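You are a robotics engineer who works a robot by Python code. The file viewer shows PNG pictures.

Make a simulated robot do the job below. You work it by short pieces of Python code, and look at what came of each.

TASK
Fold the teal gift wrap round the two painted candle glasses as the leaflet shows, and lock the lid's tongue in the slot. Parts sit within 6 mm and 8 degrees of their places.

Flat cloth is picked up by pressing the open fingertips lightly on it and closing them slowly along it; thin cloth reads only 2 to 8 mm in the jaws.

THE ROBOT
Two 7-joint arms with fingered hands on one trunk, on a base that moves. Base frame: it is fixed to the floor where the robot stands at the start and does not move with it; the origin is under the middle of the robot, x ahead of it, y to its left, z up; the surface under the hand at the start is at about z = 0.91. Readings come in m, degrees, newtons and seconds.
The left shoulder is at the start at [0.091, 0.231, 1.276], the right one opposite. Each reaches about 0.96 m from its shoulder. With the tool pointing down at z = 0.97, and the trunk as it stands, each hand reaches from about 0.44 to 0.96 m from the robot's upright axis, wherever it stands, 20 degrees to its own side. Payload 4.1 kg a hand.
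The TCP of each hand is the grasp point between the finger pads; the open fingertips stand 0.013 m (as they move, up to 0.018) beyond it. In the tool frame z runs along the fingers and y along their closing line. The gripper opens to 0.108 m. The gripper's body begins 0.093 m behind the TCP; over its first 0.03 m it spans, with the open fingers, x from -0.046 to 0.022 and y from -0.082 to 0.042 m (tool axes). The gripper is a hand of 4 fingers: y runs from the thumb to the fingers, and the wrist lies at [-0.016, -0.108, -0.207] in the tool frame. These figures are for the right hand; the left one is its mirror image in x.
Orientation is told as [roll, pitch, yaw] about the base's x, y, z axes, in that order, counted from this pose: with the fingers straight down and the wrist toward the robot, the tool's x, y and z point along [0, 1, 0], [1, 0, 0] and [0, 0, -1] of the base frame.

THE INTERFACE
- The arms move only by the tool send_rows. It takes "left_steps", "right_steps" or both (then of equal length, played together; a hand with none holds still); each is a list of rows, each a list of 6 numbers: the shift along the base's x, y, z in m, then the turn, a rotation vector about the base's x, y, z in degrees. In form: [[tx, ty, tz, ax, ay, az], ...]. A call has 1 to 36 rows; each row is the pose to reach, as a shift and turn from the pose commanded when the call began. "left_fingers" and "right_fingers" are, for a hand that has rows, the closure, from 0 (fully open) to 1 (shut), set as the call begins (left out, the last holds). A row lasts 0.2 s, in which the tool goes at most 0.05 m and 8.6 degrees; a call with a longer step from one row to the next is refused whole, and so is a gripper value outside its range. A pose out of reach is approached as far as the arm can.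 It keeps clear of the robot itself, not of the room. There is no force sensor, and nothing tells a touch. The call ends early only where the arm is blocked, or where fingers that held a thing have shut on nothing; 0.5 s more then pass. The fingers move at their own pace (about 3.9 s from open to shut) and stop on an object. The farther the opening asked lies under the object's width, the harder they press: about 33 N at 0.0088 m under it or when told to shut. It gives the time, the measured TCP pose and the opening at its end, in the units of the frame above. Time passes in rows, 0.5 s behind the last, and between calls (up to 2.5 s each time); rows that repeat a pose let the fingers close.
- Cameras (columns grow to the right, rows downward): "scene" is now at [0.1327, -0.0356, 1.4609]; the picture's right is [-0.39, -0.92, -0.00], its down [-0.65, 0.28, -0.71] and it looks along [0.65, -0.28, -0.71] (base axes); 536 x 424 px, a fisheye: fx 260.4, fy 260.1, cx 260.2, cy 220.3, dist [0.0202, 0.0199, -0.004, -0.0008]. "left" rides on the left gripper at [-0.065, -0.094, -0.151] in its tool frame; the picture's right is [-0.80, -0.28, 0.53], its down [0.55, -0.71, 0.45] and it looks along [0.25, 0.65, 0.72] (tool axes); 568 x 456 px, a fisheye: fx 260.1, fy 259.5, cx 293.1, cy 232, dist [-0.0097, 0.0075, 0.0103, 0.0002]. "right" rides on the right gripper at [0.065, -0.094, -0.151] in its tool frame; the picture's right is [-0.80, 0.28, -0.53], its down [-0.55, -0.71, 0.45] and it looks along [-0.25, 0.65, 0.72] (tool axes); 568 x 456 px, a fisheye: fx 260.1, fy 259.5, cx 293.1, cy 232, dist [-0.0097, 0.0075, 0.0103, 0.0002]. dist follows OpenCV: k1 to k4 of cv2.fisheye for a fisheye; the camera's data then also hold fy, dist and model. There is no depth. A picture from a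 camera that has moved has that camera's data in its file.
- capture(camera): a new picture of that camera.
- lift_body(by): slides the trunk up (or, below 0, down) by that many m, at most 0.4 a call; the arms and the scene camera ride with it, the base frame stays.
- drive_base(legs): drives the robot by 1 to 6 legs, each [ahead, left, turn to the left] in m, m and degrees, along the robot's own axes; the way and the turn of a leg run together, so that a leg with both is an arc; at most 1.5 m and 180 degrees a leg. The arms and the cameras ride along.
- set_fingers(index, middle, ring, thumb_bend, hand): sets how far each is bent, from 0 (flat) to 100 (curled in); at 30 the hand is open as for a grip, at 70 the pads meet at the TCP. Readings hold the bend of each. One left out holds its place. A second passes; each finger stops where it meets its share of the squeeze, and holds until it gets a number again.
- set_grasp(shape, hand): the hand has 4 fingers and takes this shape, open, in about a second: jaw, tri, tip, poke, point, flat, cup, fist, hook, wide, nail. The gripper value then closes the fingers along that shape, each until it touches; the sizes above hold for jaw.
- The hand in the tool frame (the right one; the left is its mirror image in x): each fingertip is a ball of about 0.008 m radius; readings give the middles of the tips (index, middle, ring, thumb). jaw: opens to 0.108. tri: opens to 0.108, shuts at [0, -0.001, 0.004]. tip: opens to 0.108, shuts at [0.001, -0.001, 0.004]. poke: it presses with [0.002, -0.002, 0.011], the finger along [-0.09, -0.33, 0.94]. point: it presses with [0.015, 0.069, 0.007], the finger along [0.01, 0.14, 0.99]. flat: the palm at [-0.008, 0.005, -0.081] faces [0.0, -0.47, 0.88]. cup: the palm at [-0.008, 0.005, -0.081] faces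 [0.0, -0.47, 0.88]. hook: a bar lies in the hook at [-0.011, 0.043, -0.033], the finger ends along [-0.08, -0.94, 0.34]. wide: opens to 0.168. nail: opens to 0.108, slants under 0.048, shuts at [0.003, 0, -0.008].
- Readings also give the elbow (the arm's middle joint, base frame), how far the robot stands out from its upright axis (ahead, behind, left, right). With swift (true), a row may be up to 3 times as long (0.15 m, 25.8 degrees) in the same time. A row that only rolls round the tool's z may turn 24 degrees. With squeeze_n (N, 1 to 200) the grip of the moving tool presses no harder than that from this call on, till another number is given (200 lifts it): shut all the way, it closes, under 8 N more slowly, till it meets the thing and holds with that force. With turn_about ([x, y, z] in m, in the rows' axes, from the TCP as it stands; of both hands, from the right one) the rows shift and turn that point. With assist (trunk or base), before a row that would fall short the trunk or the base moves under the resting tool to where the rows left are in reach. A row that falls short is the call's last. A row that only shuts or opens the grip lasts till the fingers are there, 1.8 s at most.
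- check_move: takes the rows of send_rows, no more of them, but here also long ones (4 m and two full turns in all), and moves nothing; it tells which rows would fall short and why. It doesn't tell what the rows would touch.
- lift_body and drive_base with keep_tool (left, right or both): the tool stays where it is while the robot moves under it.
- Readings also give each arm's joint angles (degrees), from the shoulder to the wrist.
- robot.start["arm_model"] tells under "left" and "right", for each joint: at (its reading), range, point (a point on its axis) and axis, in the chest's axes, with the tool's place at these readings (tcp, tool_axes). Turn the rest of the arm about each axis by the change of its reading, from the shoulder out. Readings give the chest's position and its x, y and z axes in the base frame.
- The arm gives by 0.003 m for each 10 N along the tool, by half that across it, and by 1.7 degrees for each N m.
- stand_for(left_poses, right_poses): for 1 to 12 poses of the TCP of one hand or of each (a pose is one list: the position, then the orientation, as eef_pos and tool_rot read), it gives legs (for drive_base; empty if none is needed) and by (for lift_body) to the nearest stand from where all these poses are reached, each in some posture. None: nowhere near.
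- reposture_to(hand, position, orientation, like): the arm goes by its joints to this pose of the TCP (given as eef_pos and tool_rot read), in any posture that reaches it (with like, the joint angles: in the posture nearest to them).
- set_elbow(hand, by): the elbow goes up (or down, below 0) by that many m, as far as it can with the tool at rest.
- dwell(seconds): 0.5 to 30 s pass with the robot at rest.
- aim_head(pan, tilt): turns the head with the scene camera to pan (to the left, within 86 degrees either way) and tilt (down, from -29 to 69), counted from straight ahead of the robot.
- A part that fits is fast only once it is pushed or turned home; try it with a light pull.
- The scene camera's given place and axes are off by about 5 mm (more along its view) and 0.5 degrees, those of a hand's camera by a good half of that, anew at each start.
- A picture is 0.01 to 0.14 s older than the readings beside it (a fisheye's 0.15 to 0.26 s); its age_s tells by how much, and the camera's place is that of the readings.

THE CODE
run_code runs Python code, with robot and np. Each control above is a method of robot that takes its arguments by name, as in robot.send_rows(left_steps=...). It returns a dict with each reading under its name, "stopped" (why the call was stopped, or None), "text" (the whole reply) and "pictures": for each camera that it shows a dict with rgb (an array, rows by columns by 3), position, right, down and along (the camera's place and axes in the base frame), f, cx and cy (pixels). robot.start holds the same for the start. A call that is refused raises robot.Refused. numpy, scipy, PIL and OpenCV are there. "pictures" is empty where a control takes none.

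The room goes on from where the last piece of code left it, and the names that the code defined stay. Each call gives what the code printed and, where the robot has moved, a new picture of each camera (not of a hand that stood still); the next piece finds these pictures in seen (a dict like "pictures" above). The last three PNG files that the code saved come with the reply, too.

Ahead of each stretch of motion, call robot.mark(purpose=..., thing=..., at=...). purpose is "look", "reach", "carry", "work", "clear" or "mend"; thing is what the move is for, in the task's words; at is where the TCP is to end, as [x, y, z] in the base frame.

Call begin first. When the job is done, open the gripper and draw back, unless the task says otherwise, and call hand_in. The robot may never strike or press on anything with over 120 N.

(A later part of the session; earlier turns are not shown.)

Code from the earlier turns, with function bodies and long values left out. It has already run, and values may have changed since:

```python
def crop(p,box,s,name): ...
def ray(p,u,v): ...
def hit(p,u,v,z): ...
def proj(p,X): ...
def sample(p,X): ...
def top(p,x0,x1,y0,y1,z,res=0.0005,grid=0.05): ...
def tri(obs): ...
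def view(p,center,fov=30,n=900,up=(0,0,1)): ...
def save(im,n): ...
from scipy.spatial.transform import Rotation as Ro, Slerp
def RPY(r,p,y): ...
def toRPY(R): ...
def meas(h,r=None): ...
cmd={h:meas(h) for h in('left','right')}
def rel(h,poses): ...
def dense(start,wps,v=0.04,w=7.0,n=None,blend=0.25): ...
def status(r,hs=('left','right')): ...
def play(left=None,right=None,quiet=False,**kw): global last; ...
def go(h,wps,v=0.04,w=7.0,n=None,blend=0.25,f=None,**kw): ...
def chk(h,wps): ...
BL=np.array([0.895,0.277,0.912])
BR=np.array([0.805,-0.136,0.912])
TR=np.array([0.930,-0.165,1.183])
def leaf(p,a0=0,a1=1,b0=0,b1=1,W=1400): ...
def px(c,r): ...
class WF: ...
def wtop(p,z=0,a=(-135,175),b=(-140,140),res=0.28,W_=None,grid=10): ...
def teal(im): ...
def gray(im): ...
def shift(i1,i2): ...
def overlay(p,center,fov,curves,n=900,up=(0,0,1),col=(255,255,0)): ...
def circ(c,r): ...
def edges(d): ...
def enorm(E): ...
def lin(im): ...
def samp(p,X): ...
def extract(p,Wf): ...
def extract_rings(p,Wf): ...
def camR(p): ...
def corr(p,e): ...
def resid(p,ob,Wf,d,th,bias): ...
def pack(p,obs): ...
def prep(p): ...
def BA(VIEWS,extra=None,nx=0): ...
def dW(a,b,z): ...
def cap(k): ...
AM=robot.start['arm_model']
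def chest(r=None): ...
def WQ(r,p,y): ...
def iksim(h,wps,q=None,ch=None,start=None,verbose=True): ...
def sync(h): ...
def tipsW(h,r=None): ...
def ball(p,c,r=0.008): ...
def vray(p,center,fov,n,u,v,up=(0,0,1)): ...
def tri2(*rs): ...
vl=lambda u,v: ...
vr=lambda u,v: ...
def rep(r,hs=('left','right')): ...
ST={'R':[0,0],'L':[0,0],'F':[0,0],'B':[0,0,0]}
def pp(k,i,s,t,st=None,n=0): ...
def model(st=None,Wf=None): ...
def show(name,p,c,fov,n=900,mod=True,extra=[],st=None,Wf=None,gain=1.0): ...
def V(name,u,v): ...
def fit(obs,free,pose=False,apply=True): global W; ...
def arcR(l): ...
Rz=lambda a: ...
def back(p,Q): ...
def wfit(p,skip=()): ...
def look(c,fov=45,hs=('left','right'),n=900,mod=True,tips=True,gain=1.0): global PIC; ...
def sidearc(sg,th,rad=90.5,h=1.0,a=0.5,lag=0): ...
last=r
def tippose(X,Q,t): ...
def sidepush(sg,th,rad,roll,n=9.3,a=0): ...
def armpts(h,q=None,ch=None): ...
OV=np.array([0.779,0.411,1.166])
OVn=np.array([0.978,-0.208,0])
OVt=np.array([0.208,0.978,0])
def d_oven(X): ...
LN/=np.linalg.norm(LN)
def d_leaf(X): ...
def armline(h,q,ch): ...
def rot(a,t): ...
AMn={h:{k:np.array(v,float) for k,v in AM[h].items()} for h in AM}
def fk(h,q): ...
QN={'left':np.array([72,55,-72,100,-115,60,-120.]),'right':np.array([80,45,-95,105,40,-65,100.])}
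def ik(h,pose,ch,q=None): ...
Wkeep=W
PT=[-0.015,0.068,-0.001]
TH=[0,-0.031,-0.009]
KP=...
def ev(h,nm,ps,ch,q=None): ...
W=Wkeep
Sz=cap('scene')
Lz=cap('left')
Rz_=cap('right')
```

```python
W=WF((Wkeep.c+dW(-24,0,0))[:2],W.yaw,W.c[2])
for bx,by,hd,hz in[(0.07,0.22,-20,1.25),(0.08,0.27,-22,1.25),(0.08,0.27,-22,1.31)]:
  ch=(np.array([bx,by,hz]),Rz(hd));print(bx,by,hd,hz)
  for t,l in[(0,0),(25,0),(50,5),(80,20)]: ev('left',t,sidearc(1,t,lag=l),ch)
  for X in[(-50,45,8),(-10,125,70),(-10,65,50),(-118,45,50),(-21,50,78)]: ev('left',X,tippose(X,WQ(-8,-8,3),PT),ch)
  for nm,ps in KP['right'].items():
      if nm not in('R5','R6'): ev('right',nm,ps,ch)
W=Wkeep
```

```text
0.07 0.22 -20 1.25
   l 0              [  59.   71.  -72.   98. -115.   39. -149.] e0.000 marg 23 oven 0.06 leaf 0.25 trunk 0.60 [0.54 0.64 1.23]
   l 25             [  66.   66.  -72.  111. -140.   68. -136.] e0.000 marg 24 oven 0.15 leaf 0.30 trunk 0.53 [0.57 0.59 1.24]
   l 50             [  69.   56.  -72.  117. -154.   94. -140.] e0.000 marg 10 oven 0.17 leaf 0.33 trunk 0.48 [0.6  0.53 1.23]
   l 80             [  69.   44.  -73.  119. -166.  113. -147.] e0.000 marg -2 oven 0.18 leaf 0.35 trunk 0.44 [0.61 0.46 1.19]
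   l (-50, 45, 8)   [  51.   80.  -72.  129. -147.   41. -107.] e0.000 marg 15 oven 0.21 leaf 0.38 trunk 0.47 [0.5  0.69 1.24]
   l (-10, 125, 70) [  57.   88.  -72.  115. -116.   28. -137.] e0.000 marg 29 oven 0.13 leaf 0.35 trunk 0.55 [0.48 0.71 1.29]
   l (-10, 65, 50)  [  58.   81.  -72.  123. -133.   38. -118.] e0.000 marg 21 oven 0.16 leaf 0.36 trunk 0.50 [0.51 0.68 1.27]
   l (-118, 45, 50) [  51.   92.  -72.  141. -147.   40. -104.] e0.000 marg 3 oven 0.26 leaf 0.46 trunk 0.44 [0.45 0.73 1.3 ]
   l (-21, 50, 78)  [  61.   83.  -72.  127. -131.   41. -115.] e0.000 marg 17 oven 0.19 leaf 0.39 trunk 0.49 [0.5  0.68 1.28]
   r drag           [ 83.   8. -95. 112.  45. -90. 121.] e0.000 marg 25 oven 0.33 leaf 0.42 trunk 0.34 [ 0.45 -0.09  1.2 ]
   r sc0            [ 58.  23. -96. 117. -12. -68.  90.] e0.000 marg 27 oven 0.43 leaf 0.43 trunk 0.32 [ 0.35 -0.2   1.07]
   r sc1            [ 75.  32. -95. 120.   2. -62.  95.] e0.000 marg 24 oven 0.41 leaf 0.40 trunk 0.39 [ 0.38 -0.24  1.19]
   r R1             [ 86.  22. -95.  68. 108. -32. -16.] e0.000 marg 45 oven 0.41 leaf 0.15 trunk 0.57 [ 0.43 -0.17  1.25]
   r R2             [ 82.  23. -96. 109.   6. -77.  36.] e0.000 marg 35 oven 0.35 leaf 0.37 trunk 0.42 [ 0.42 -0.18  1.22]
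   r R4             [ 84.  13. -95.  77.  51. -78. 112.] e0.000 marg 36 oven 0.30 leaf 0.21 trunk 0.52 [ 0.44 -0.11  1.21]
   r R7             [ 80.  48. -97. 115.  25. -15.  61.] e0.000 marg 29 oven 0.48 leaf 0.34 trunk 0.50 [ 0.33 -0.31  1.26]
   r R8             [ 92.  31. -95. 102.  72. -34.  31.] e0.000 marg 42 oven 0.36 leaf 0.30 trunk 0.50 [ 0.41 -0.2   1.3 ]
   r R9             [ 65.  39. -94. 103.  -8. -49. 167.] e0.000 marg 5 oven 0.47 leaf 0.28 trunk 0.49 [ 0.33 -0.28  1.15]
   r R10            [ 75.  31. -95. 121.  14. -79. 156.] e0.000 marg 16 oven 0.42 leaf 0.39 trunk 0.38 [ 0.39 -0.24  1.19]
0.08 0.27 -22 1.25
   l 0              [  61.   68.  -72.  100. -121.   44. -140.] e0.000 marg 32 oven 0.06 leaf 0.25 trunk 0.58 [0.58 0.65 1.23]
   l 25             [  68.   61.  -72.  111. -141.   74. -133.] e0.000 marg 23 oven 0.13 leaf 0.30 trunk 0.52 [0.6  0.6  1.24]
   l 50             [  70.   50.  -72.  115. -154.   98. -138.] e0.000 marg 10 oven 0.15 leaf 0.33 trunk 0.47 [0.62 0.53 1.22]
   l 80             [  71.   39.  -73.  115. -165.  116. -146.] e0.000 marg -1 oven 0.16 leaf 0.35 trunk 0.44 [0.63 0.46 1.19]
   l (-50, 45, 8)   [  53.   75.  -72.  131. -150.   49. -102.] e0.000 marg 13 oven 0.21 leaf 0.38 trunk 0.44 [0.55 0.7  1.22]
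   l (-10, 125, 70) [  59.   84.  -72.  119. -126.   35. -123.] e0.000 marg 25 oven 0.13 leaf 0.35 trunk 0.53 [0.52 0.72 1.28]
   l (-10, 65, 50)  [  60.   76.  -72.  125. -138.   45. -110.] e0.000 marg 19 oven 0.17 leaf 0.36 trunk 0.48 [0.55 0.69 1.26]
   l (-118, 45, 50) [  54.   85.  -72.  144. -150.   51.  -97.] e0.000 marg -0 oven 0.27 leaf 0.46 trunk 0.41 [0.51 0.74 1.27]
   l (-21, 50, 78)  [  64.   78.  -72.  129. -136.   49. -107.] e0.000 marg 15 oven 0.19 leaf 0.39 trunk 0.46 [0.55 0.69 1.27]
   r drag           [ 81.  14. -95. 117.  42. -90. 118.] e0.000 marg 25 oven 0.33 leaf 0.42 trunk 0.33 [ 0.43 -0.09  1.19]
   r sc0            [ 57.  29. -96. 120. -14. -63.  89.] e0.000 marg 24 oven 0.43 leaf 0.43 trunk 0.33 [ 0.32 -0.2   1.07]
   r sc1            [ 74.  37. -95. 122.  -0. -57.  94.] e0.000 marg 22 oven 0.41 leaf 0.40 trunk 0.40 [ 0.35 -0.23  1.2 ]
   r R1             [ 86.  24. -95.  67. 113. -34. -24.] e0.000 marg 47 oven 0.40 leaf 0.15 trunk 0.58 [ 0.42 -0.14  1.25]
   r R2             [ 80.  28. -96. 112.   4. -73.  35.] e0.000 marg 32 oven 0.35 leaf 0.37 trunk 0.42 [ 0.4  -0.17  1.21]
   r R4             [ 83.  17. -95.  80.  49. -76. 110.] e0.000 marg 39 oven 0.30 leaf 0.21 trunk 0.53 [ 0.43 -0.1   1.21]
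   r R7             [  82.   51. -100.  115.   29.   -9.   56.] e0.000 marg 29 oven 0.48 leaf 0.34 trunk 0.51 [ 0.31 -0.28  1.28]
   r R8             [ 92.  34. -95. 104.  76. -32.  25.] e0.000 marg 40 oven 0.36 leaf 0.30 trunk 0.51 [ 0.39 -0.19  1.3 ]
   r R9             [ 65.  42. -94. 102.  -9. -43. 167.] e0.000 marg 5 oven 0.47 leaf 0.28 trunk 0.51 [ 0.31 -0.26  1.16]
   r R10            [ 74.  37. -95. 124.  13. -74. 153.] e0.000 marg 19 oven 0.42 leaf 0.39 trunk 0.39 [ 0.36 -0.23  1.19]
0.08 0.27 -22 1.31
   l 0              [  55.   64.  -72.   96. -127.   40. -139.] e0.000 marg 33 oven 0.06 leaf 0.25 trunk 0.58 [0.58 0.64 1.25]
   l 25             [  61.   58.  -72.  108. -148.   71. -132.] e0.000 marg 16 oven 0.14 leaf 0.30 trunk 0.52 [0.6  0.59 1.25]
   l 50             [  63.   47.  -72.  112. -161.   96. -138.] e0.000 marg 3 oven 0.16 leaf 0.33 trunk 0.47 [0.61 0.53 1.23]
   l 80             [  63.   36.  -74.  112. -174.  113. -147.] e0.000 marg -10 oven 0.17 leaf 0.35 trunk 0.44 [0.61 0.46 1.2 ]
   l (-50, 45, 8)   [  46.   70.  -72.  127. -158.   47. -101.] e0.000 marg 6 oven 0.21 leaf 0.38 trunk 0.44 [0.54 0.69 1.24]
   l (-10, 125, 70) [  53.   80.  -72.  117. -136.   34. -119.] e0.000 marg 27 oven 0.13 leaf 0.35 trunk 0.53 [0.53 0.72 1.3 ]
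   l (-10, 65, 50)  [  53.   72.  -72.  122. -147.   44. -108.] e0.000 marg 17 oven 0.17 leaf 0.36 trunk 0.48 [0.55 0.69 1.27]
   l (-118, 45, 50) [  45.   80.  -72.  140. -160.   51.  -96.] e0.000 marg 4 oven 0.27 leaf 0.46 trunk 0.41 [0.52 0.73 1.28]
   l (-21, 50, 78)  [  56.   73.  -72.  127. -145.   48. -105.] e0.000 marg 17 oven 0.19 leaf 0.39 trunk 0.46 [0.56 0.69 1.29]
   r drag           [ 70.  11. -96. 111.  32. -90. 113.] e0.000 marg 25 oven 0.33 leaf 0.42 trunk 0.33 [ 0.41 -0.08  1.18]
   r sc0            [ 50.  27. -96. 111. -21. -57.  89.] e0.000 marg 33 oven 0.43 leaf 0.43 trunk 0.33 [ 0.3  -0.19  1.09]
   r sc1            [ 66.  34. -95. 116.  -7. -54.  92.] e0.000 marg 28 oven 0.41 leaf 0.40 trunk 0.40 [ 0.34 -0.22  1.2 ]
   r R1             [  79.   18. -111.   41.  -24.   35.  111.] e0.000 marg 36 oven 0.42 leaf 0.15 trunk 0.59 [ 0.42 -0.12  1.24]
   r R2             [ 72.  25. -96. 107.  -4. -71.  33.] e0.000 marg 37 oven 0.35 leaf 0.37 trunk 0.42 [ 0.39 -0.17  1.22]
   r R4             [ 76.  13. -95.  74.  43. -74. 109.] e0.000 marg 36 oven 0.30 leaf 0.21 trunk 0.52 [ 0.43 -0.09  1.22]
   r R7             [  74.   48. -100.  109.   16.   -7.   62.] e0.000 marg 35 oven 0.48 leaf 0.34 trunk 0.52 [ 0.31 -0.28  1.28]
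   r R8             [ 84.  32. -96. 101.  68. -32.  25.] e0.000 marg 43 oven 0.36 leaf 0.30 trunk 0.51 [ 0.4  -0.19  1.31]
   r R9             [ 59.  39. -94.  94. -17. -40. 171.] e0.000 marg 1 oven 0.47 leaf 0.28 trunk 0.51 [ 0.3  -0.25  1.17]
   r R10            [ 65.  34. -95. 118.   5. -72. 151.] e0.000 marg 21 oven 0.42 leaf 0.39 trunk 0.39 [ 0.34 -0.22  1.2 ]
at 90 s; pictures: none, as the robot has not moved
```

```python
W=WF((W.c+dW(-0.8,-0.7,0))[:2],W.yaw+0.2,W.c[2]);Wc=W
def d_edge(X):
    x=Wc.inv(X);return -0.891*(x[...,0]-0.8)-0.454*(x[...,1]-0.7)-133.6
NE=[0.0005,0.024,0.0033]
sync('left')
robot.mark(purpose='reach',thing='slot of the gift wrap',at=list(tippose((-105,7,-2.3),WQ(0,5,0),NE)[0]))
wp=[(W(-85,-125,36),WQ(35,0,0)),tippose((-105,-10,28),WQ(3,5,0),NE),tippose((-105,7,6),WQ(0,5,0),NE)]
b=dense(cmd['right'],wp,v=0.03,blend=0.15)+[tippose((-105,7,-2.3),WQ(0,5,0),NE)]
print(robot.check_move(right_steps=rel('right',b))['text'])
r=play(right=b,right_fingers=0.63);rep(r,['right'])
if not r['stopped']:
    b=[tippose(X,WQ(0,5,y),NE) for X,y in[((-109,7,-2.5),0),((-114,6,-2.5),0),((-121,1.5,-2.5),2.5),((-128,-4,-2.5),5.5),((-134,-10,-2.5),8),((-139,-15.5,-2.5),10)]]
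    robot.mark(purpose='work',thing='gift wrap',at=list(b[-1][0]))
    r=play(right=b);rep(r,['right'])
look((-50,0,0),75,('left','right','scene'))
```

```text
every row is in reach
right fingertips at the last pose, as now bent (base frame): [[0.589, 0.225, 0.921], [0.577, 0.22, 0.972], [0.564, 0.207, 0.98], [0.579, 0.233, 0.924]]
t 92.8 stopped None
right [0.5815, 0.2269, 0.9141] [-0.1, 4.7, -39.0] w 0.0406 err mm [ 1.3 -0.4 -0.2] bend [62.0, 93.0, 95.0, 31.0] q [85.0, 26.9, -101.6, 127.4, 43.9, -89.1, 131.6] elb [0.3958, -0.0348, 1.2392]
right TCP [-127.4    7.1    2.8] cmd [-128.6    6.5    3.1] rpy [-0.1  4.7  0.3] idx [-99.9   8.1   8.5] th [-155.4    6.4   14.1] [  0.9  26.9  -7.9  -0.6 -28.9  -8.9]
t 94.3 stopped None
right [0.5376, 0.2289, 0.9155] [-0.3, 5.0, -29.1] w 0.0414 err mm [0.2 1.  1.4] bend [62.0, 93.0, 95.0, 30.0] q [84.1, 30.7, -105.9, 134.9, 36.5, -86.7, 127.4] elb [0.3722, -0.0546, 1.2429]
right TCP [-162.6  -19.2    4.2] cmd [-162.2  -20.1    2.9] rpy [-0.3  5.  10.2] idx [-135.1  -13.7   10.1] th [-190.1  -24.6   15.6] [  0.5  27.4  -8.3  -0.6 -28.9  -8.9]
at 94 s; pictures: scene, right, a.png, b.png, c.png
```

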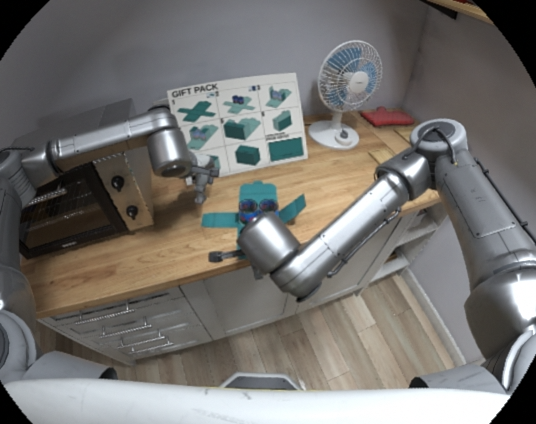

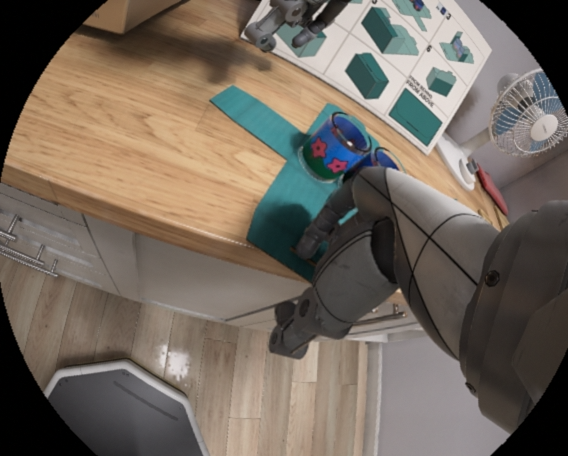

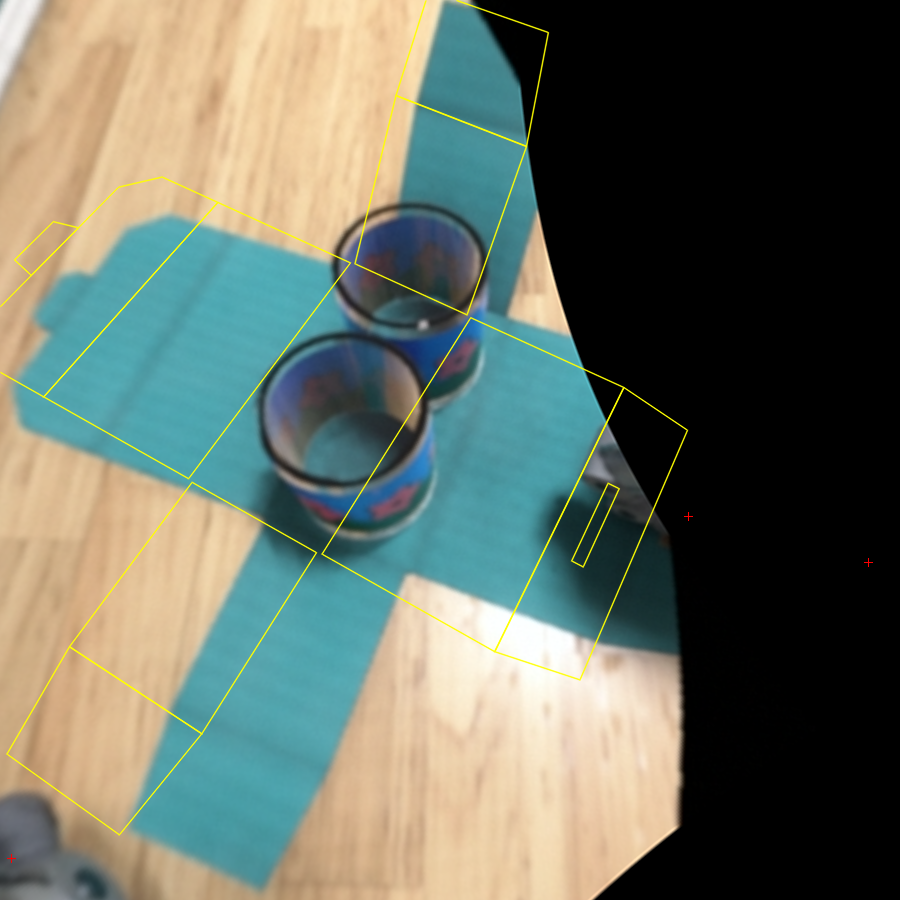

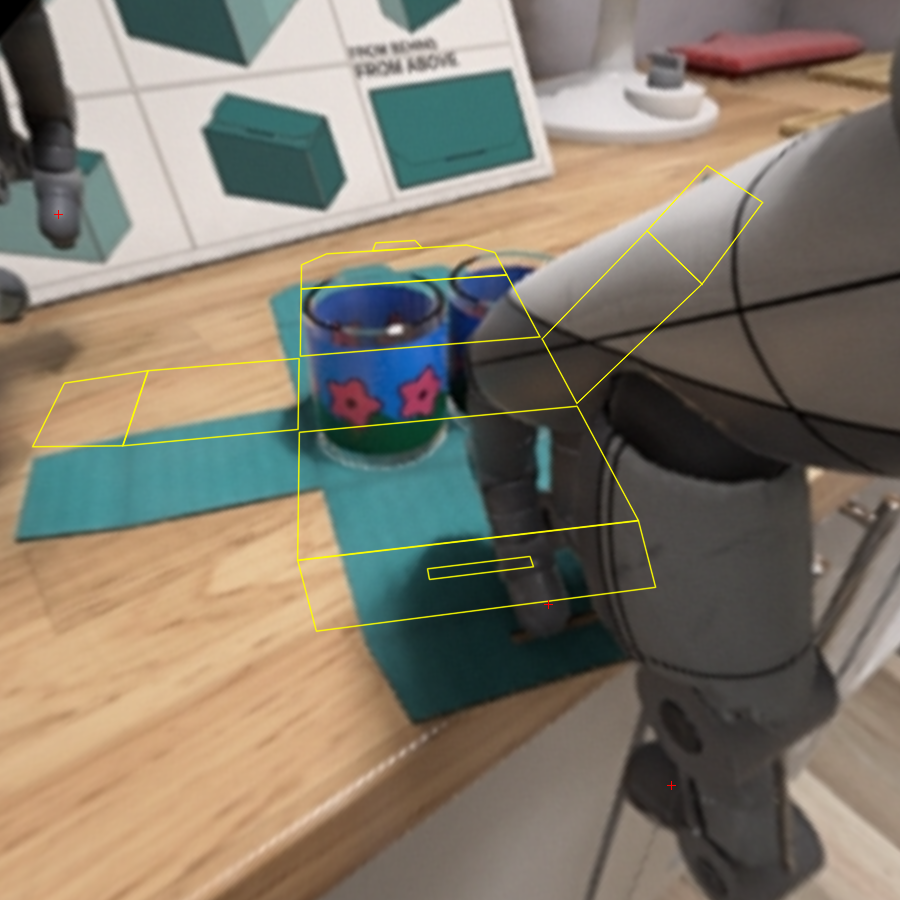

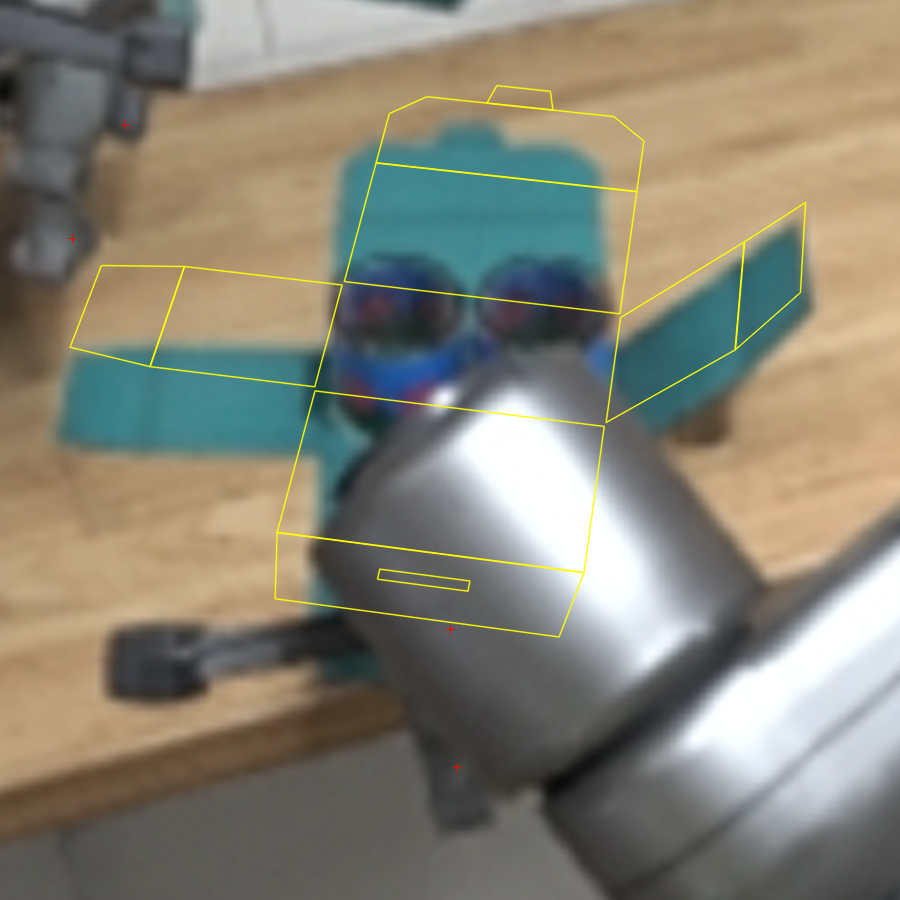

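```python
fit([(('L',1,33.6,22.5),V('a',130,830)),(('L',1,33.6,-22.5),V('a',263,890)),(('L',0,-.5,-28),V('a',408,572)),(('B',1,31.8,-56),V('a',172,213)),(('L',1,33.6,-22.5),V('b',16,541)),(('F',1,28.3,50.5),V('b',415,722)),(('L',0,-.5,-28),V('b',324,488))],[],True)
def wupd(pics,skip):
    global W
    xs=[wfit(p,skip=skip) for p in pics];print(xs);x=np.mean([a[0] for a in xs],0);W=WF((W.c+dW(x[0],x[1],0))[:2],W.yaw+x[2],W.c[2]);print(W.c,W.yaw)
wupd([PIC['left'],PIC['right']],range(17,22))
print('overhang',d_edge(W(-125.6,-50.5,0)),d_edge(W(-120,-42,0)),'centre',d_edge(W.c))
TH=[-0.0006,-0.029,-0.009]
def fpt(th,rad,b,n=9.5,sg=-1):
    t=np.radians(th);return (sg*(29.3+rad*np.cos(t)+n*np.sin(t)),b,rad*np.sin(t)-n*np.cos(t))
Qf=WQ(0,-30,35)
p,Q=cmd['right']
b=dense(cmd['right'],[(p+[0,0,0.012],Q),tippose((-146,-55,8),WQ(0,-28,32),TH),tippose((-138,-53,-13),Qf,TH)],v=0.02,w=8,blend=0.15)
b+=[tippose(X,Qf,TH) for X in[(-129,-47,-13.5),(-120,-42,-13),(-119,-41,-6),fpt(10,89,-41)]]
print(robot.check_move(right_steps=rel('right',b))['text'])
for p,Q in b: print(W.inv(p+Q@TH).round(),d_edge(p+Q@TH).round(),W.inv(p+Q@[0,0.027,-0.008]).round())
```

```text
[-25.1  -4.4   8.4] res [0.9 1.9 1.8 0.5 3.1 1.4 2.1]
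[(array([ 1.5598,  0.0981, -0.0219]), 118, np.float64(0.2498286193284115)), (array([-2.8594,  1.7329,  0.7184]), 102, np.float64(0.7540456945134776))]
[0.6533 0.1544 0.9113] -30.515026640668104
overhang 27.215538802275034 19.234099469047493 centre -107.8829367374332
every row is in reach
right fingertips at the last pose, as now bent (base frame): [[0.581, 0.185, 0.945], [0.532, 0.171, 0.966], [0.526, 0.153, 0.972], [0.531, 0.179, 0.917]]
[-165.    3.   20.] 48.0 [-110.    5.   15.]
[-165.   -1.   24.] 49.0 [-109.    3.   20.]
[-163.  -10.   23.] 50.0 [-107.   -2.   24.]
[-160.  -19.   20.] 50.0 [-106.   -7.   26.]
[-157.  -29.   16.] 50.0 [-105.  -12.   28.]
[-154.  -38.   13.] 50.0 [-104.  -17.   30.]
[-150.  -48.   10.] 49.0 [-104.  -23.   32.]
[-145.  -54.    3.] 46.0 [-103.  -27.   29.]
[-140.  -54.   -7.] 42.0 [-100.  -25.   20.]
[-138.  -53.  -13.] 40.0 [-98. -24.  14.]
[-129.  -47.  -13.] 29.0 [-89. -18.  14.]
[-120.  -42.  -13.] 19.0 [-80. -13.  14.]
[-119.  -41.   -6.] 18.0 [-79. -12.  21.]
[-119.  -41.    6.] 18.0 [-79. -12.  33.]
at 94 s; pictures: scene
```

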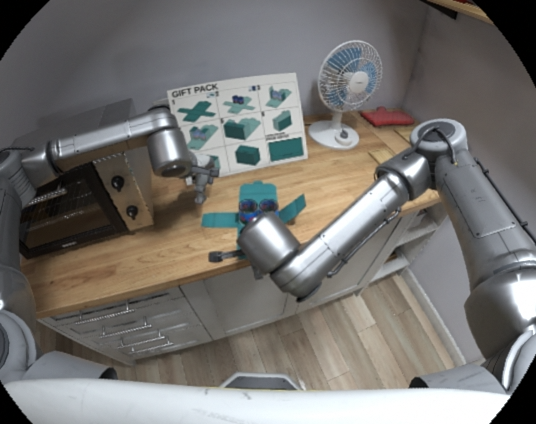

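```python
robot.mark(purpose='work',thing='front panel of the gift wrap',at=list(tippose(fpt(78,85,-36),Qf,TH)[0]))
b+=[tippose(fpt(20,88,-40),Qf,TH)]
r=play(right=b);rep(r,['right'])
ST['F']=[20,0]
look((-80,-10,20),55,('left','right'))
```

```text
t 97.8 stopped None
right [0.5625, 0.1841, 0.9383] [-0.1, -29.9, 4.7] w 0.0414 err mm [-0.7  2.7 -0.8] bend [62.0, 93.0, 95.0, 30.0] q [79.8, 46.1, -124.3, 129.7, -31.0, -65.5, 123.0] elb [0.2849, -0.1223, 1.2349]
right TCP [-93.3 -20.6  27. ] cmd [-91.3 -22.5  27.9] rpy [ -0.1 -29.9  35.2] idx [-78.9  -8.4  47.7] th [-117.1  -38.1   20.3] [  1.6  26.6  -8.5  -0.6 -28.9  -8.9]
at 98 s; pictures: scene, right, a.png, b.png
```

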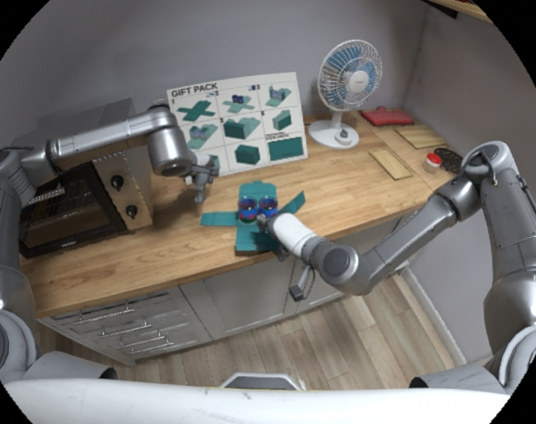

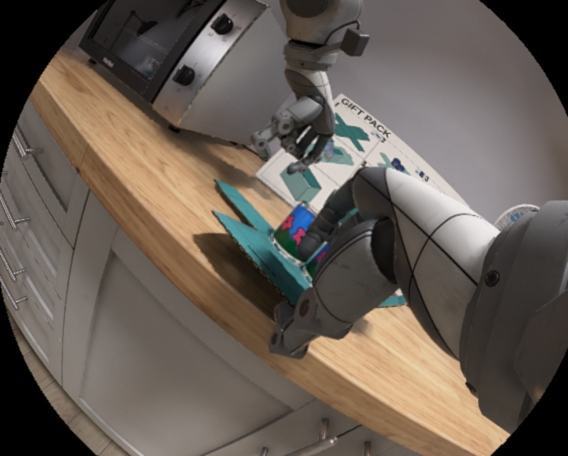

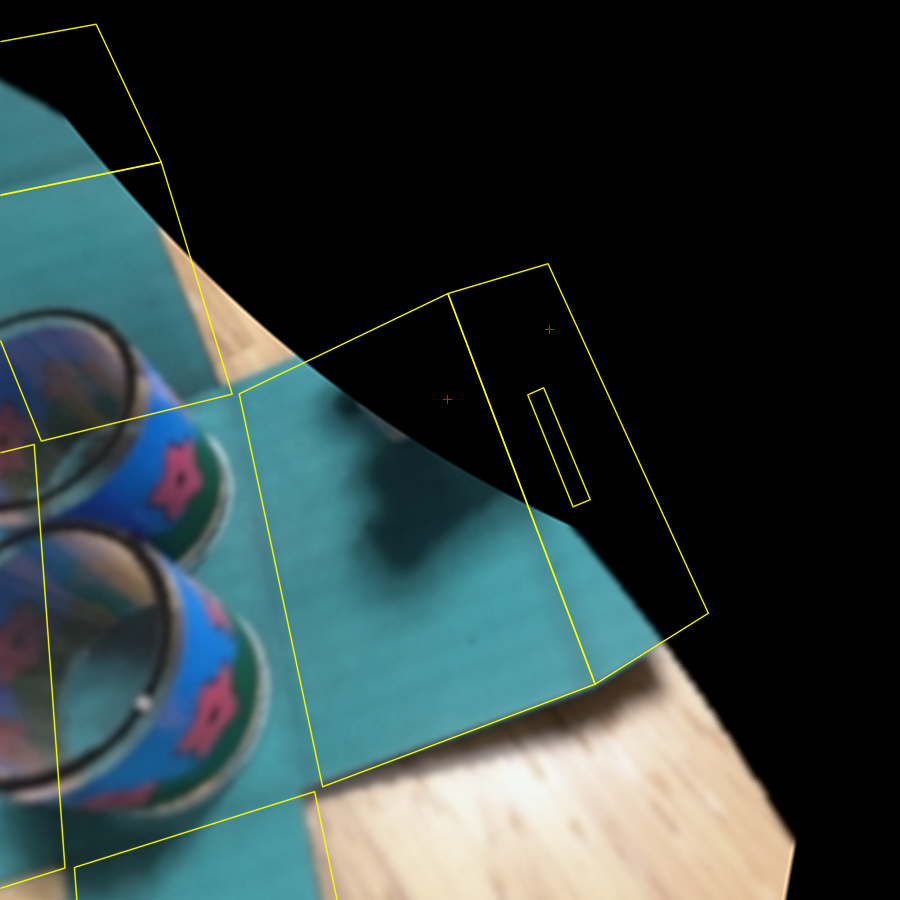

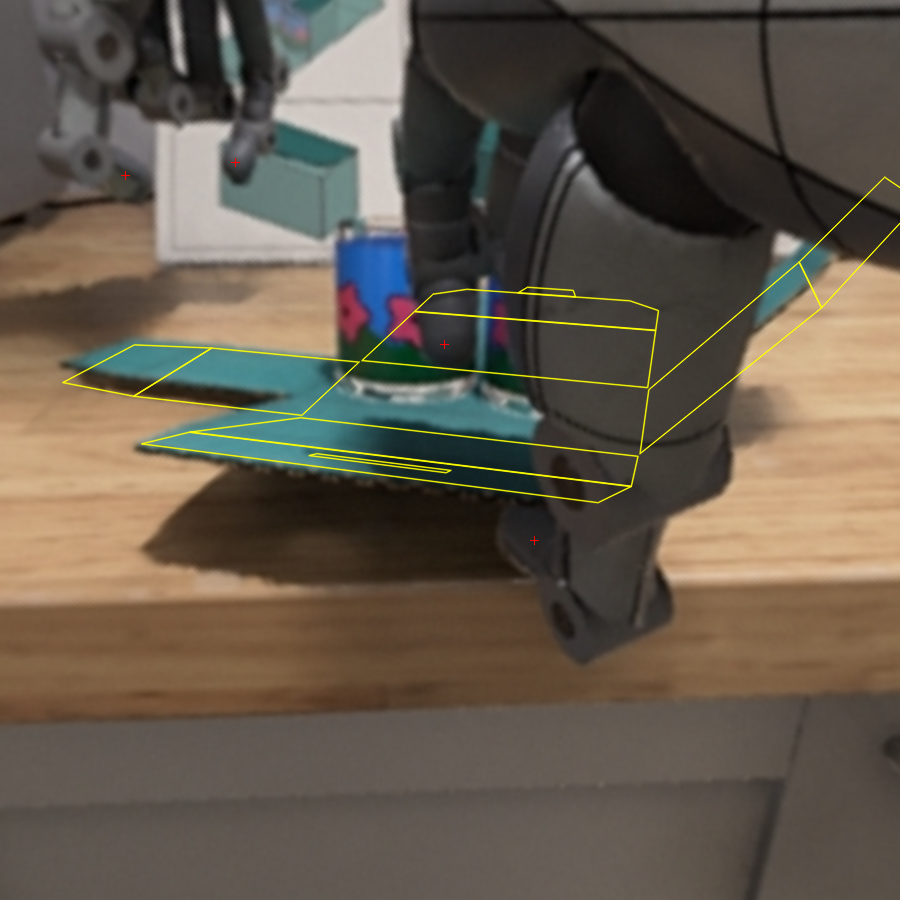

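```python
show('a',PIC['left'],(0,60,10),60);show('b',PIC['right'],(-20,40,20),40);show('c',cap('scene'),(-20,20,20),22)
ch=chest()
for X,rp in[((-5,80,0),(0,5,0)),((-5,90,0),(0,5,0)),((-5,100,0),(0,5,0)),((-5,100,0),(0,5,15)),((-5,120,0),(0,5,15))]:
    ps=tippose(X,WQ(*rp),[0,0.028,0.0033]);ev('left',(X,rp),ps,ch,last['left_joint angles'])
    print(robot.check_move(left_steps=rel('left',[ps]*3),right_steps=rel('right',[cmd['right'],tippose(fpt(50,86,-38),Qf,TH),tippose(fpt(78,85,-36),Qf,TH)]))['text'][:200])
```

```text
l ((-5, 80, 0), (0, 5, 0)) [  68.   48.  -72.  113. -134.   82.  -95.] e0.000 marg 30 oven 0.07 leaf 0.32 trunk 0.45 [0.74 0.59 1.2 ]
every row is in reach
left fingertips at the last pose, as now bent (base frame): [[0.695, 0.224, 0.92], [0.673, 0.248, 0.967], [0.679, 0.265, 0.976], [0.642, 0.257, 0.927]]
right fingertips at the la
   l ((-5, 90, 0), (0, 5, 0)) [  68.   50.  -72.  114. -133.   81.  -96.] e0.000 marg 30 oven 0.07 leaf 0.31 trunk 0.45 [0.74 0.6  1.2 ]
every row is in reach
left fingertips at the last pose, as now bent (base frame): [[0.7, 0.233, 0.92], [0.678, 0.256, 0.967], [0.684, 0.273, 0.976], [0.647, 0.266, 0.927]]
right fingertips at the last
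   l ((-5, 100, 0), (0, 5, 0)) [  67.   51.  -72.  115. -133.   80.  -96.] e0.000 marg 29 oven 0.07 leaf 0.31 trunk 0.45 [0.74 0.61 1.2 ]
every row is in reach
left fingertips at the last pose, as now bent (base frame): [[0.705, 0.241, 0.92], [0.683, 0.265, 0.967], [0.689, 0.282, 0.976], [0.652, 0.275, 0.927]]
right fingertips at the la
   l ((-5, 100, 0), (0, 5, 15)) [  68.   46.  -72.  113. -134.   91.  -82.] e0.000 marg 24 oven 0.06 leaf 0.32 trunk 0.45 [0.74 0.58 1.19]
every row is in reach
left fingertips at the last pose, as now bent (base frame): [[0.706, 0.242, 0.92], [0.678, 0.259, 0.967], [0.68, 0.277, 0.976], [0.646, 0.261, 0.927]]
right fingertips at the las
   l ((-5, 120, 0), (0, 5, 15)) [  68.   49.  -72.  114. -133.   89.  -83.] e0.000 marg 26 oven 0.07 leaf 0.31 trunk 0.45 [0.74 0.6  1.2 ]
every row is in reach
left fingertips at the last pose, as now bent (base frame): [[0.716, 0.26, 0.92], [0.688, 0.276, 0.967], [0.69, 0.295, 0.976], [0.656, 0.278, 0.927]]
right fingertips at the last
at 98 s; pictures: scene, a.png, b.png, c.png
```

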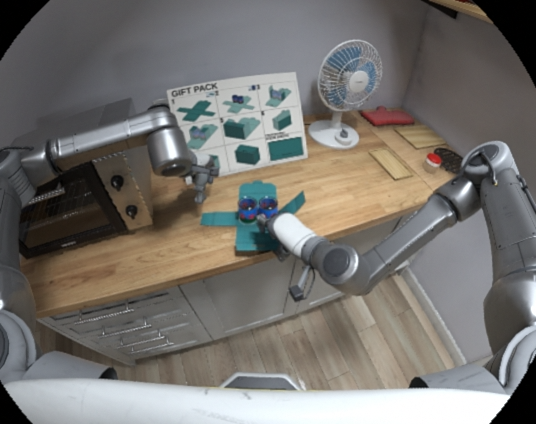

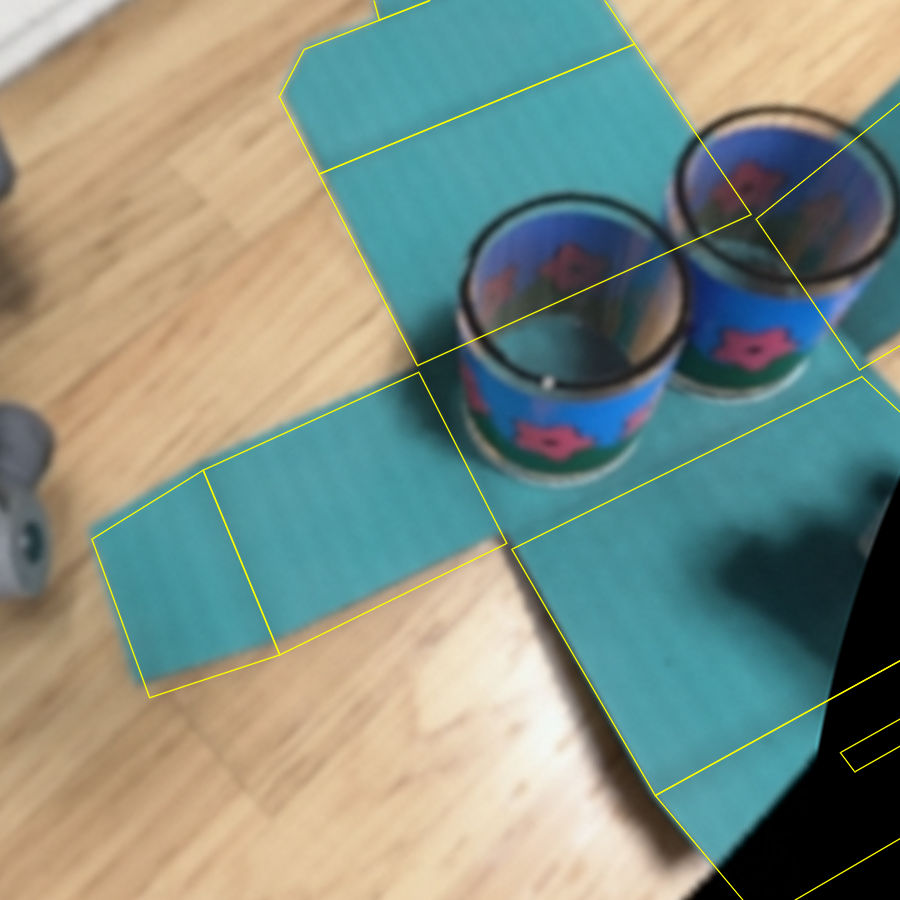

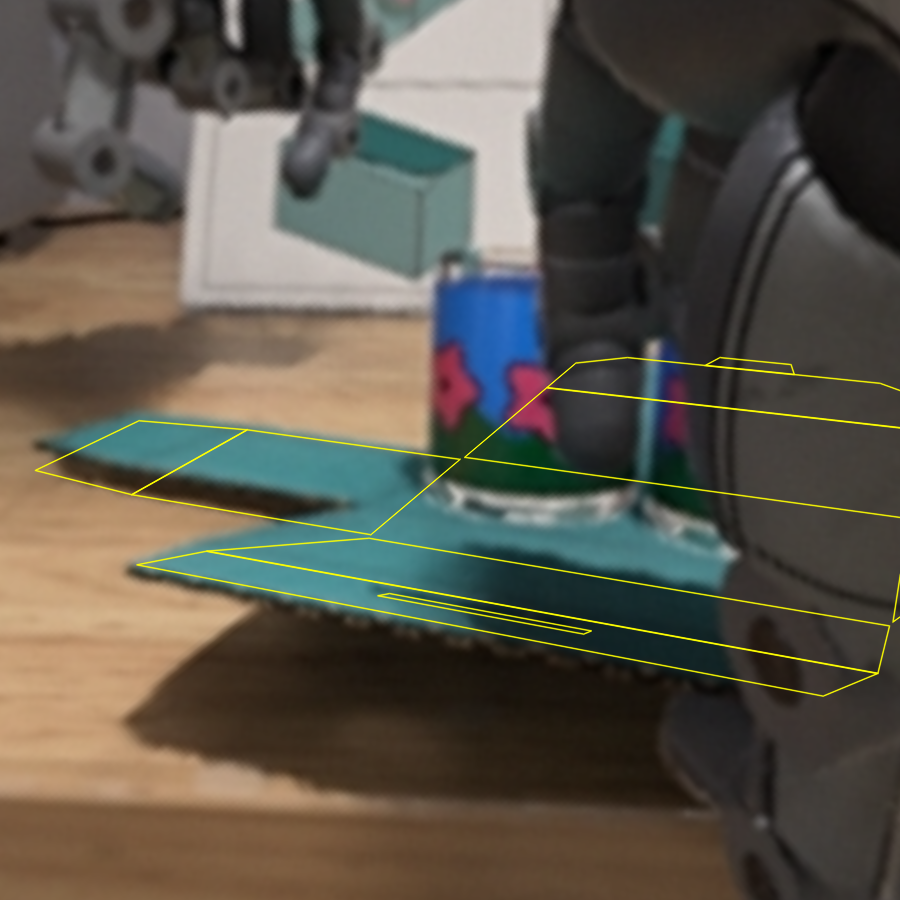

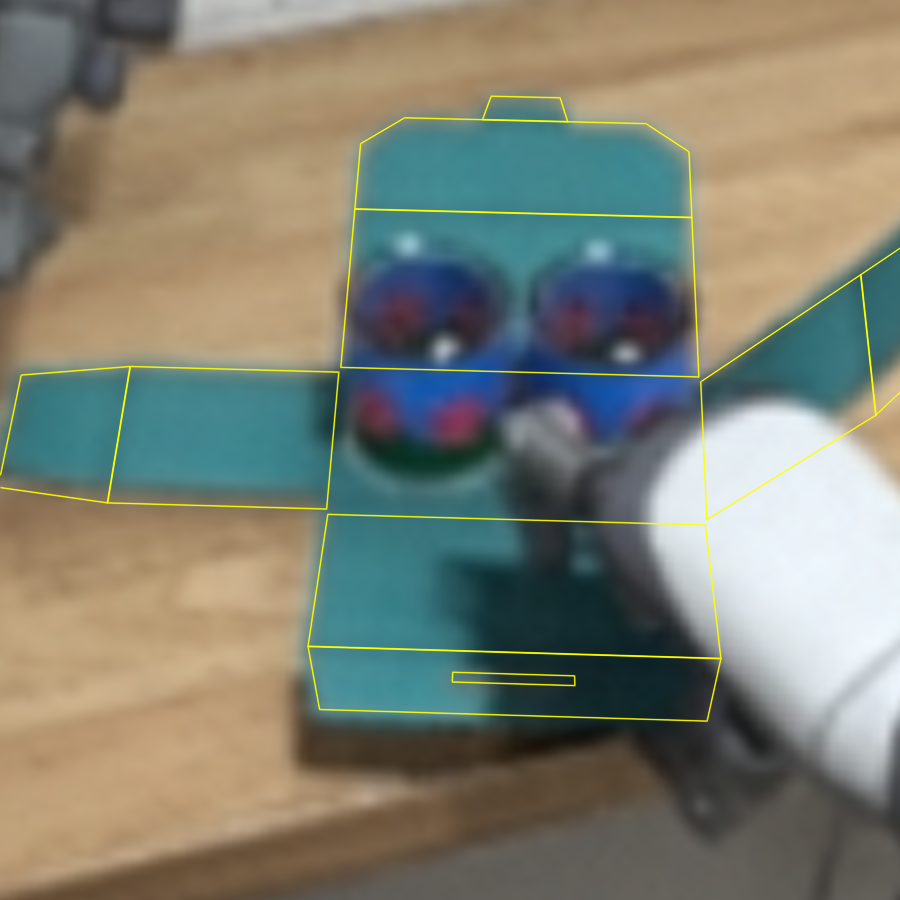

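```python
B2=np.array([0.06,0.14,0]);H2=-11
ch=(np.array([B2[0],B2[1],1.248]),Rz(H2));NEL=[0,0.028,0.0033]
for X,rp in[((-8,90,70),(0,5,3)),((-8,90,0),(0,5,3))]: ev('left',(X,rp),tippose(X,WQ(*rp),NEL),ch)
for t,l in[(0,0),(25,0),(50,5),(75,20)]: ev('left',t,sidearc(1,t,lag=l),ch)
for X in[(-10,125,70),(-10,65,50),(-118,45,50),(-21,50,78)]: ev('left',X,tippose(X,WQ(-8,-8,3),PT),ch)
for nm,ps in {'now':cmd['right'],'sc1':tippose(fpt(78,85,-36),Qf,TH),'R1':(W(153,0,0),WQ(0,0,90)),'R2':(W(55,0,120),WQ(-60,0,90)),'R4':(W(135,0,2),WQ(0,0,0)),'R7':(W(12,-70,95),WQ(0,-20,90)),'R8':(W(12,0,78),WQ(0,0,90)),'R9':(W(110,-45,40),WQ(55,0,0)),'R10':(W(-5,-30,80),WQ(40,0,0))}.items(): ev('right',nm,ps,ch)
print('along the drive')
for s in(0,0.33,0.66,1):
    c2=(np.array([0.1525,0.4585,1.248])*(1-s)+ch[0]*s,Rz(-33.6*(1-s)+H2*s))
    ev('left',s,tippose((-8,90,70),WQ(0,5,3),NEL),c2);ev('right',s,cmd['right'],c2)
```

```text
l ((-8, 90, 70), (0, 5, 3)) [  70.   71.  -72.  110. -112.   57. -135.] e0.000 marg 34 oven 0.16 leaf 0.35 trunk 0.54 [0.48 0.61 1.27]
   l ((-8, 90, 0), (0, 5, 3)) [  63.   67.  -72.  107. -120.   54. -133.] e0.000 marg 37 oven 0.15 leaf 0.32 trunk 0.54 [0.48 0.6  1.23]
   l 0              [  60.   69.  -72.   98. -116.   41. -147.] e0.000 marg 25 oven 0.09 leaf 0.28 trunk 0.60 [0.47 0.62 1.23]
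   l 25             [  67.   64.  -72.  110. -140.   70. -136.] e0.000 marg 24 oven 0.18 leaf 0.31 trunk 0.53 [0.5  0.58 1.24]
   l 50             [  70.   54.  -72.  116. -154.   94. -140.] e0.000 marg 10 oven 0.21 leaf 0.34 trunk 0.48 [0.54 0.52 1.22]
   l 75             [  71.   45.  -73.  117. -161.  108. -144.] e0.000 marg 3 oven 0.21 leaf 0.35 trunk 0.45 [0.55 0.47 1.21]
   l (-10, 125, 70) [  58.   86.  -72.  116. -118.   31. -134.] e0.000 marg 28 oven 0.17 leaf 0.38 trunk 0.55 [0.4  0.68 1.28]
   l (-10, 65, 50)  [  59.   79.  -72.  123. -134.   40. -116.] e0.000 marg 21 oven 0.20 leaf 0.39 trunk 0.50 [0.43 0.66 1.26]
   l (-118, 45, 50) [  53.   90.  -72.  142. -147.   43. -103.] e0.000 marg 2 oven 0.31 leaf 0.49 trunk 0.43 [0.37 0.69 1.29]
   l (-21, 50, 78)  [  63.   81.  -72.  127. -132.   43. -114.] e0.000 marg 17 oven 0.23 leaf 0.41 trunk 0.48 [0.43 0.66 1.28]
   r now            [  61.   15.  -98.  117.  -12. -100.  102.] e0.000 marg 15 oven 0.44 leaf 0.41 trunk 0.28 [ 0.42 -0.18  1.07]
   r sc1            [ 73.  22. -96. 120.  -1. -94. 107.] e0.000 marg 21 oven 0.42 leaf 0.41 trunk 0.34 [ 0.45 -0.21  1.16]
   r R1             [ 86.  23. -95.  69. 109. -32. -18.] e0.000 marg 46 oven 0.40 leaf 0.14 trunk 0.57 [ 0.47 -0.19  1.25]
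   r R2             [ 81.  24. -96. 110.   6. -76.  36.] e0.000 marg 34 oven 0.36 leaf 0.37 trunk 0.42 [ 0.47 -0.21  1.22]
   r R4             [ 84.  15. -95.  78.  51. -78. 112.] e0.000 marg 37 oven 0.30 leaf 0.21 trunk 0.52 [ 0.48 -0.14  1.21]
   r R7             [ 80.  49. -98. 115.  26. -14.  60.] e0.000 marg 29 oven 0.48 leaf 0.32 trunk 0.50 [ 0.39 -0.35  1.26]
   r R8             [ 92.  32. -95. 103.  73. -33.  30.] e0.000 marg 41 oven 0.36 leaf 0.29 trunk 0.51 [ 0.46 -0.24  1.3 ]
   r R9             [ 65.  40. -94. 103.  -8. -48. 167.] e0.000 marg 5 oven 0.48 leaf 0.26 trunk 0.50 [ 0.39 -0.33  1.15]
   r R10            [ 75.  33. -95. 122.  14. -78. 155.] e0.000 marg 17 oven 0.44 leaf 0.38 trunk 0.38 [ 0.44 -0.27  1.19]
along the drive
   l 0              [  76.   52.  -72.  115. -124.   84.  -93.] e0.000 marg 29 oven 0.11 leaf 0.35 trunk 0.45 [0.74 0.6  1.26]
   r 0              [ 54.  50. -95. 129. -25. -56.  95.] e0.000 marg 15 oven 0.44 leaf 0.46 trunk 0.37 [ 0.19 -0.13  1.12]
   l 0.33           [  74.   60.  -72.  119. -123.   77. -102.] e0.000 marg 25 oven 0.13 leaf 0.35 trunk 0.46 [0.68 0.62 1.26]
   r 0.33           [ 52.  38. -96. 131. -23. -76.  93.] e0.000 marg 13 oven 0.44 leaf 0.46 trunk 0.30 [ 0.28 -0.17  1.07]
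   l 0.66           [  72.   67.  -72.  117. -120.   67. -116.] e0.000 marg 27 oven 0.16 leaf 0.35 trunk 0.49 [0.59 0.63 1.27]
   r 0.66           [ 55.  26. -97. 126. -20. -91.  95.] e0.000 marg 18 oven 0.44 leaf 0.45 trunk 0.27 [ 0.36 -0.19  1.05]
   l 1              [  70.   71.  -72.  110. -112.   57. -135.] e0.000 marg 34 oven 0.16 leaf 0.35 trunk 0.54 [0.48 0.61 1.27]
   r 1              [  61.   15.  -98.  117.  -12. -100.  102.] e0.000 marg 15 oven 0.44 leaf 0.41 trunk 0.28 [ 0.42 -0.18  1.07]
at 98 s; pictures: none, as the robot has not moved
```

```python
QLh=WQ(0,5,3)
robot.mark(purpose='reach',thing='gift wrap, to hold it down',at=list(tippose((-8,90,0),QLh,NEL)[0]))
r=go('left',[tippose((-8,90,70),QLh,NEL)],v=0.03)
x0,y0,h0=last['robot x, y, heading'];dth=H2-h0;v=Rz(-h0-dth/2)@(B2-[x0,y0,0])/np.sinc(dth/360);print(v)
if not r['stopped']:
    r=robot.drive_base(legs=[[float(v[0]),float(v[1]),float(dth)]],keep_tool='both');last=r;print(r['text']);rep(r)
look((-20,30,10),65,('left','right'))
```

```text
t 99.4 stopped None
left [0.6702, 0.2468, 0.9845] [0.0, 5.0, -27.3] w 0.0483 err mm [ 2.5 -2.  -2.5] bend [58.0, 93.0, 95.0, 31.0] q [73.5, 52.1, -68.3, 117.2, -125.8, 87.4, -93.6] elb [0.7432, 0.6017, 1.241]
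[ 0.0351 -0.332   0.    ]
time_s: 106.6
left_eef_pos: [0.6726, 0.2515, 0.9843]
left_tool_rot: [-0.4, 5.1, -27.3]
left_width: 0.0483
left_shape: nail
left_bend: [58.0, 93.0, 95.0, 31.0]
left_fingertips: [[0.0002, 0.031, -0.0068], [0.009, -0.0036, -0.051], [0.0271, -0.0081, -0.0599], [0.0016, -0.0329, -0.0097]]
left_joint angles: [67.1, 71.6, -68.2, 111.3, -113.3, 59.0, -134.7]
left_elbow: [0.4846, 0.615, 1.2646]
right_eef_pos: [0.5652, 0.1876, 0.9373]
right_tool_rot: [-0.1, -30.1, 4.2]
right_width: 0.0402
right_shape: nail
right_bend: [62.0, 93.0, 95.0, 30.0]
right_fingertips: [[0.0016, 0.0266, -0.0085], [-0.0102, -0.0044, -0.0508], [-0.0271, -0.0078, -0.0596], [-0.0006, -0.0279, -0.0088]]
right_joint angles: [75.2, 13.8, -108.9, 120.0, -2.4, -102.7, 119.3]
right_elbow: [0.4669, -0.1544, 1.1462]
trunk travel left (down, up): [-0.755, 0.185]
robot x, y, heading: [0.0614, 0.145, -11.2]
stands out: [0.647, 0.289, 0.618, 0.307]
chest position: [0.0668, 0.1476, 1.2478]
chest axes: [[0.9801, -0.1987, -0.0038], [0.1987, 0.9801, -0.0018], [0.0041, 0.001, 1.0]]
head pan, tilt: [2.0, 49.9]
left TCP [-32.7  93.4  73. ] cmd [-35.6  88.6  75.7] rpy [-0.4  5.1  3.2] idx [-1.3 95.4 77.1] th [-64.6  93.3  85.6] [  0.2  31.   -6.8   1.6 -32.9  -9.7]
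right TCP [-92.8 -16.2  26. ] cmd [-91.3 -22.5  27.9] rpy [ -0.1 -30.1  34.7] idx [-78.3  -4.2  46.7] th [-115.9  -32.9   19.7] [  1.6  26.6  -8.5  -0.6 -27.9  -8.8]
at 107 s; pictures: scene, right, left, a.png, b.png
```

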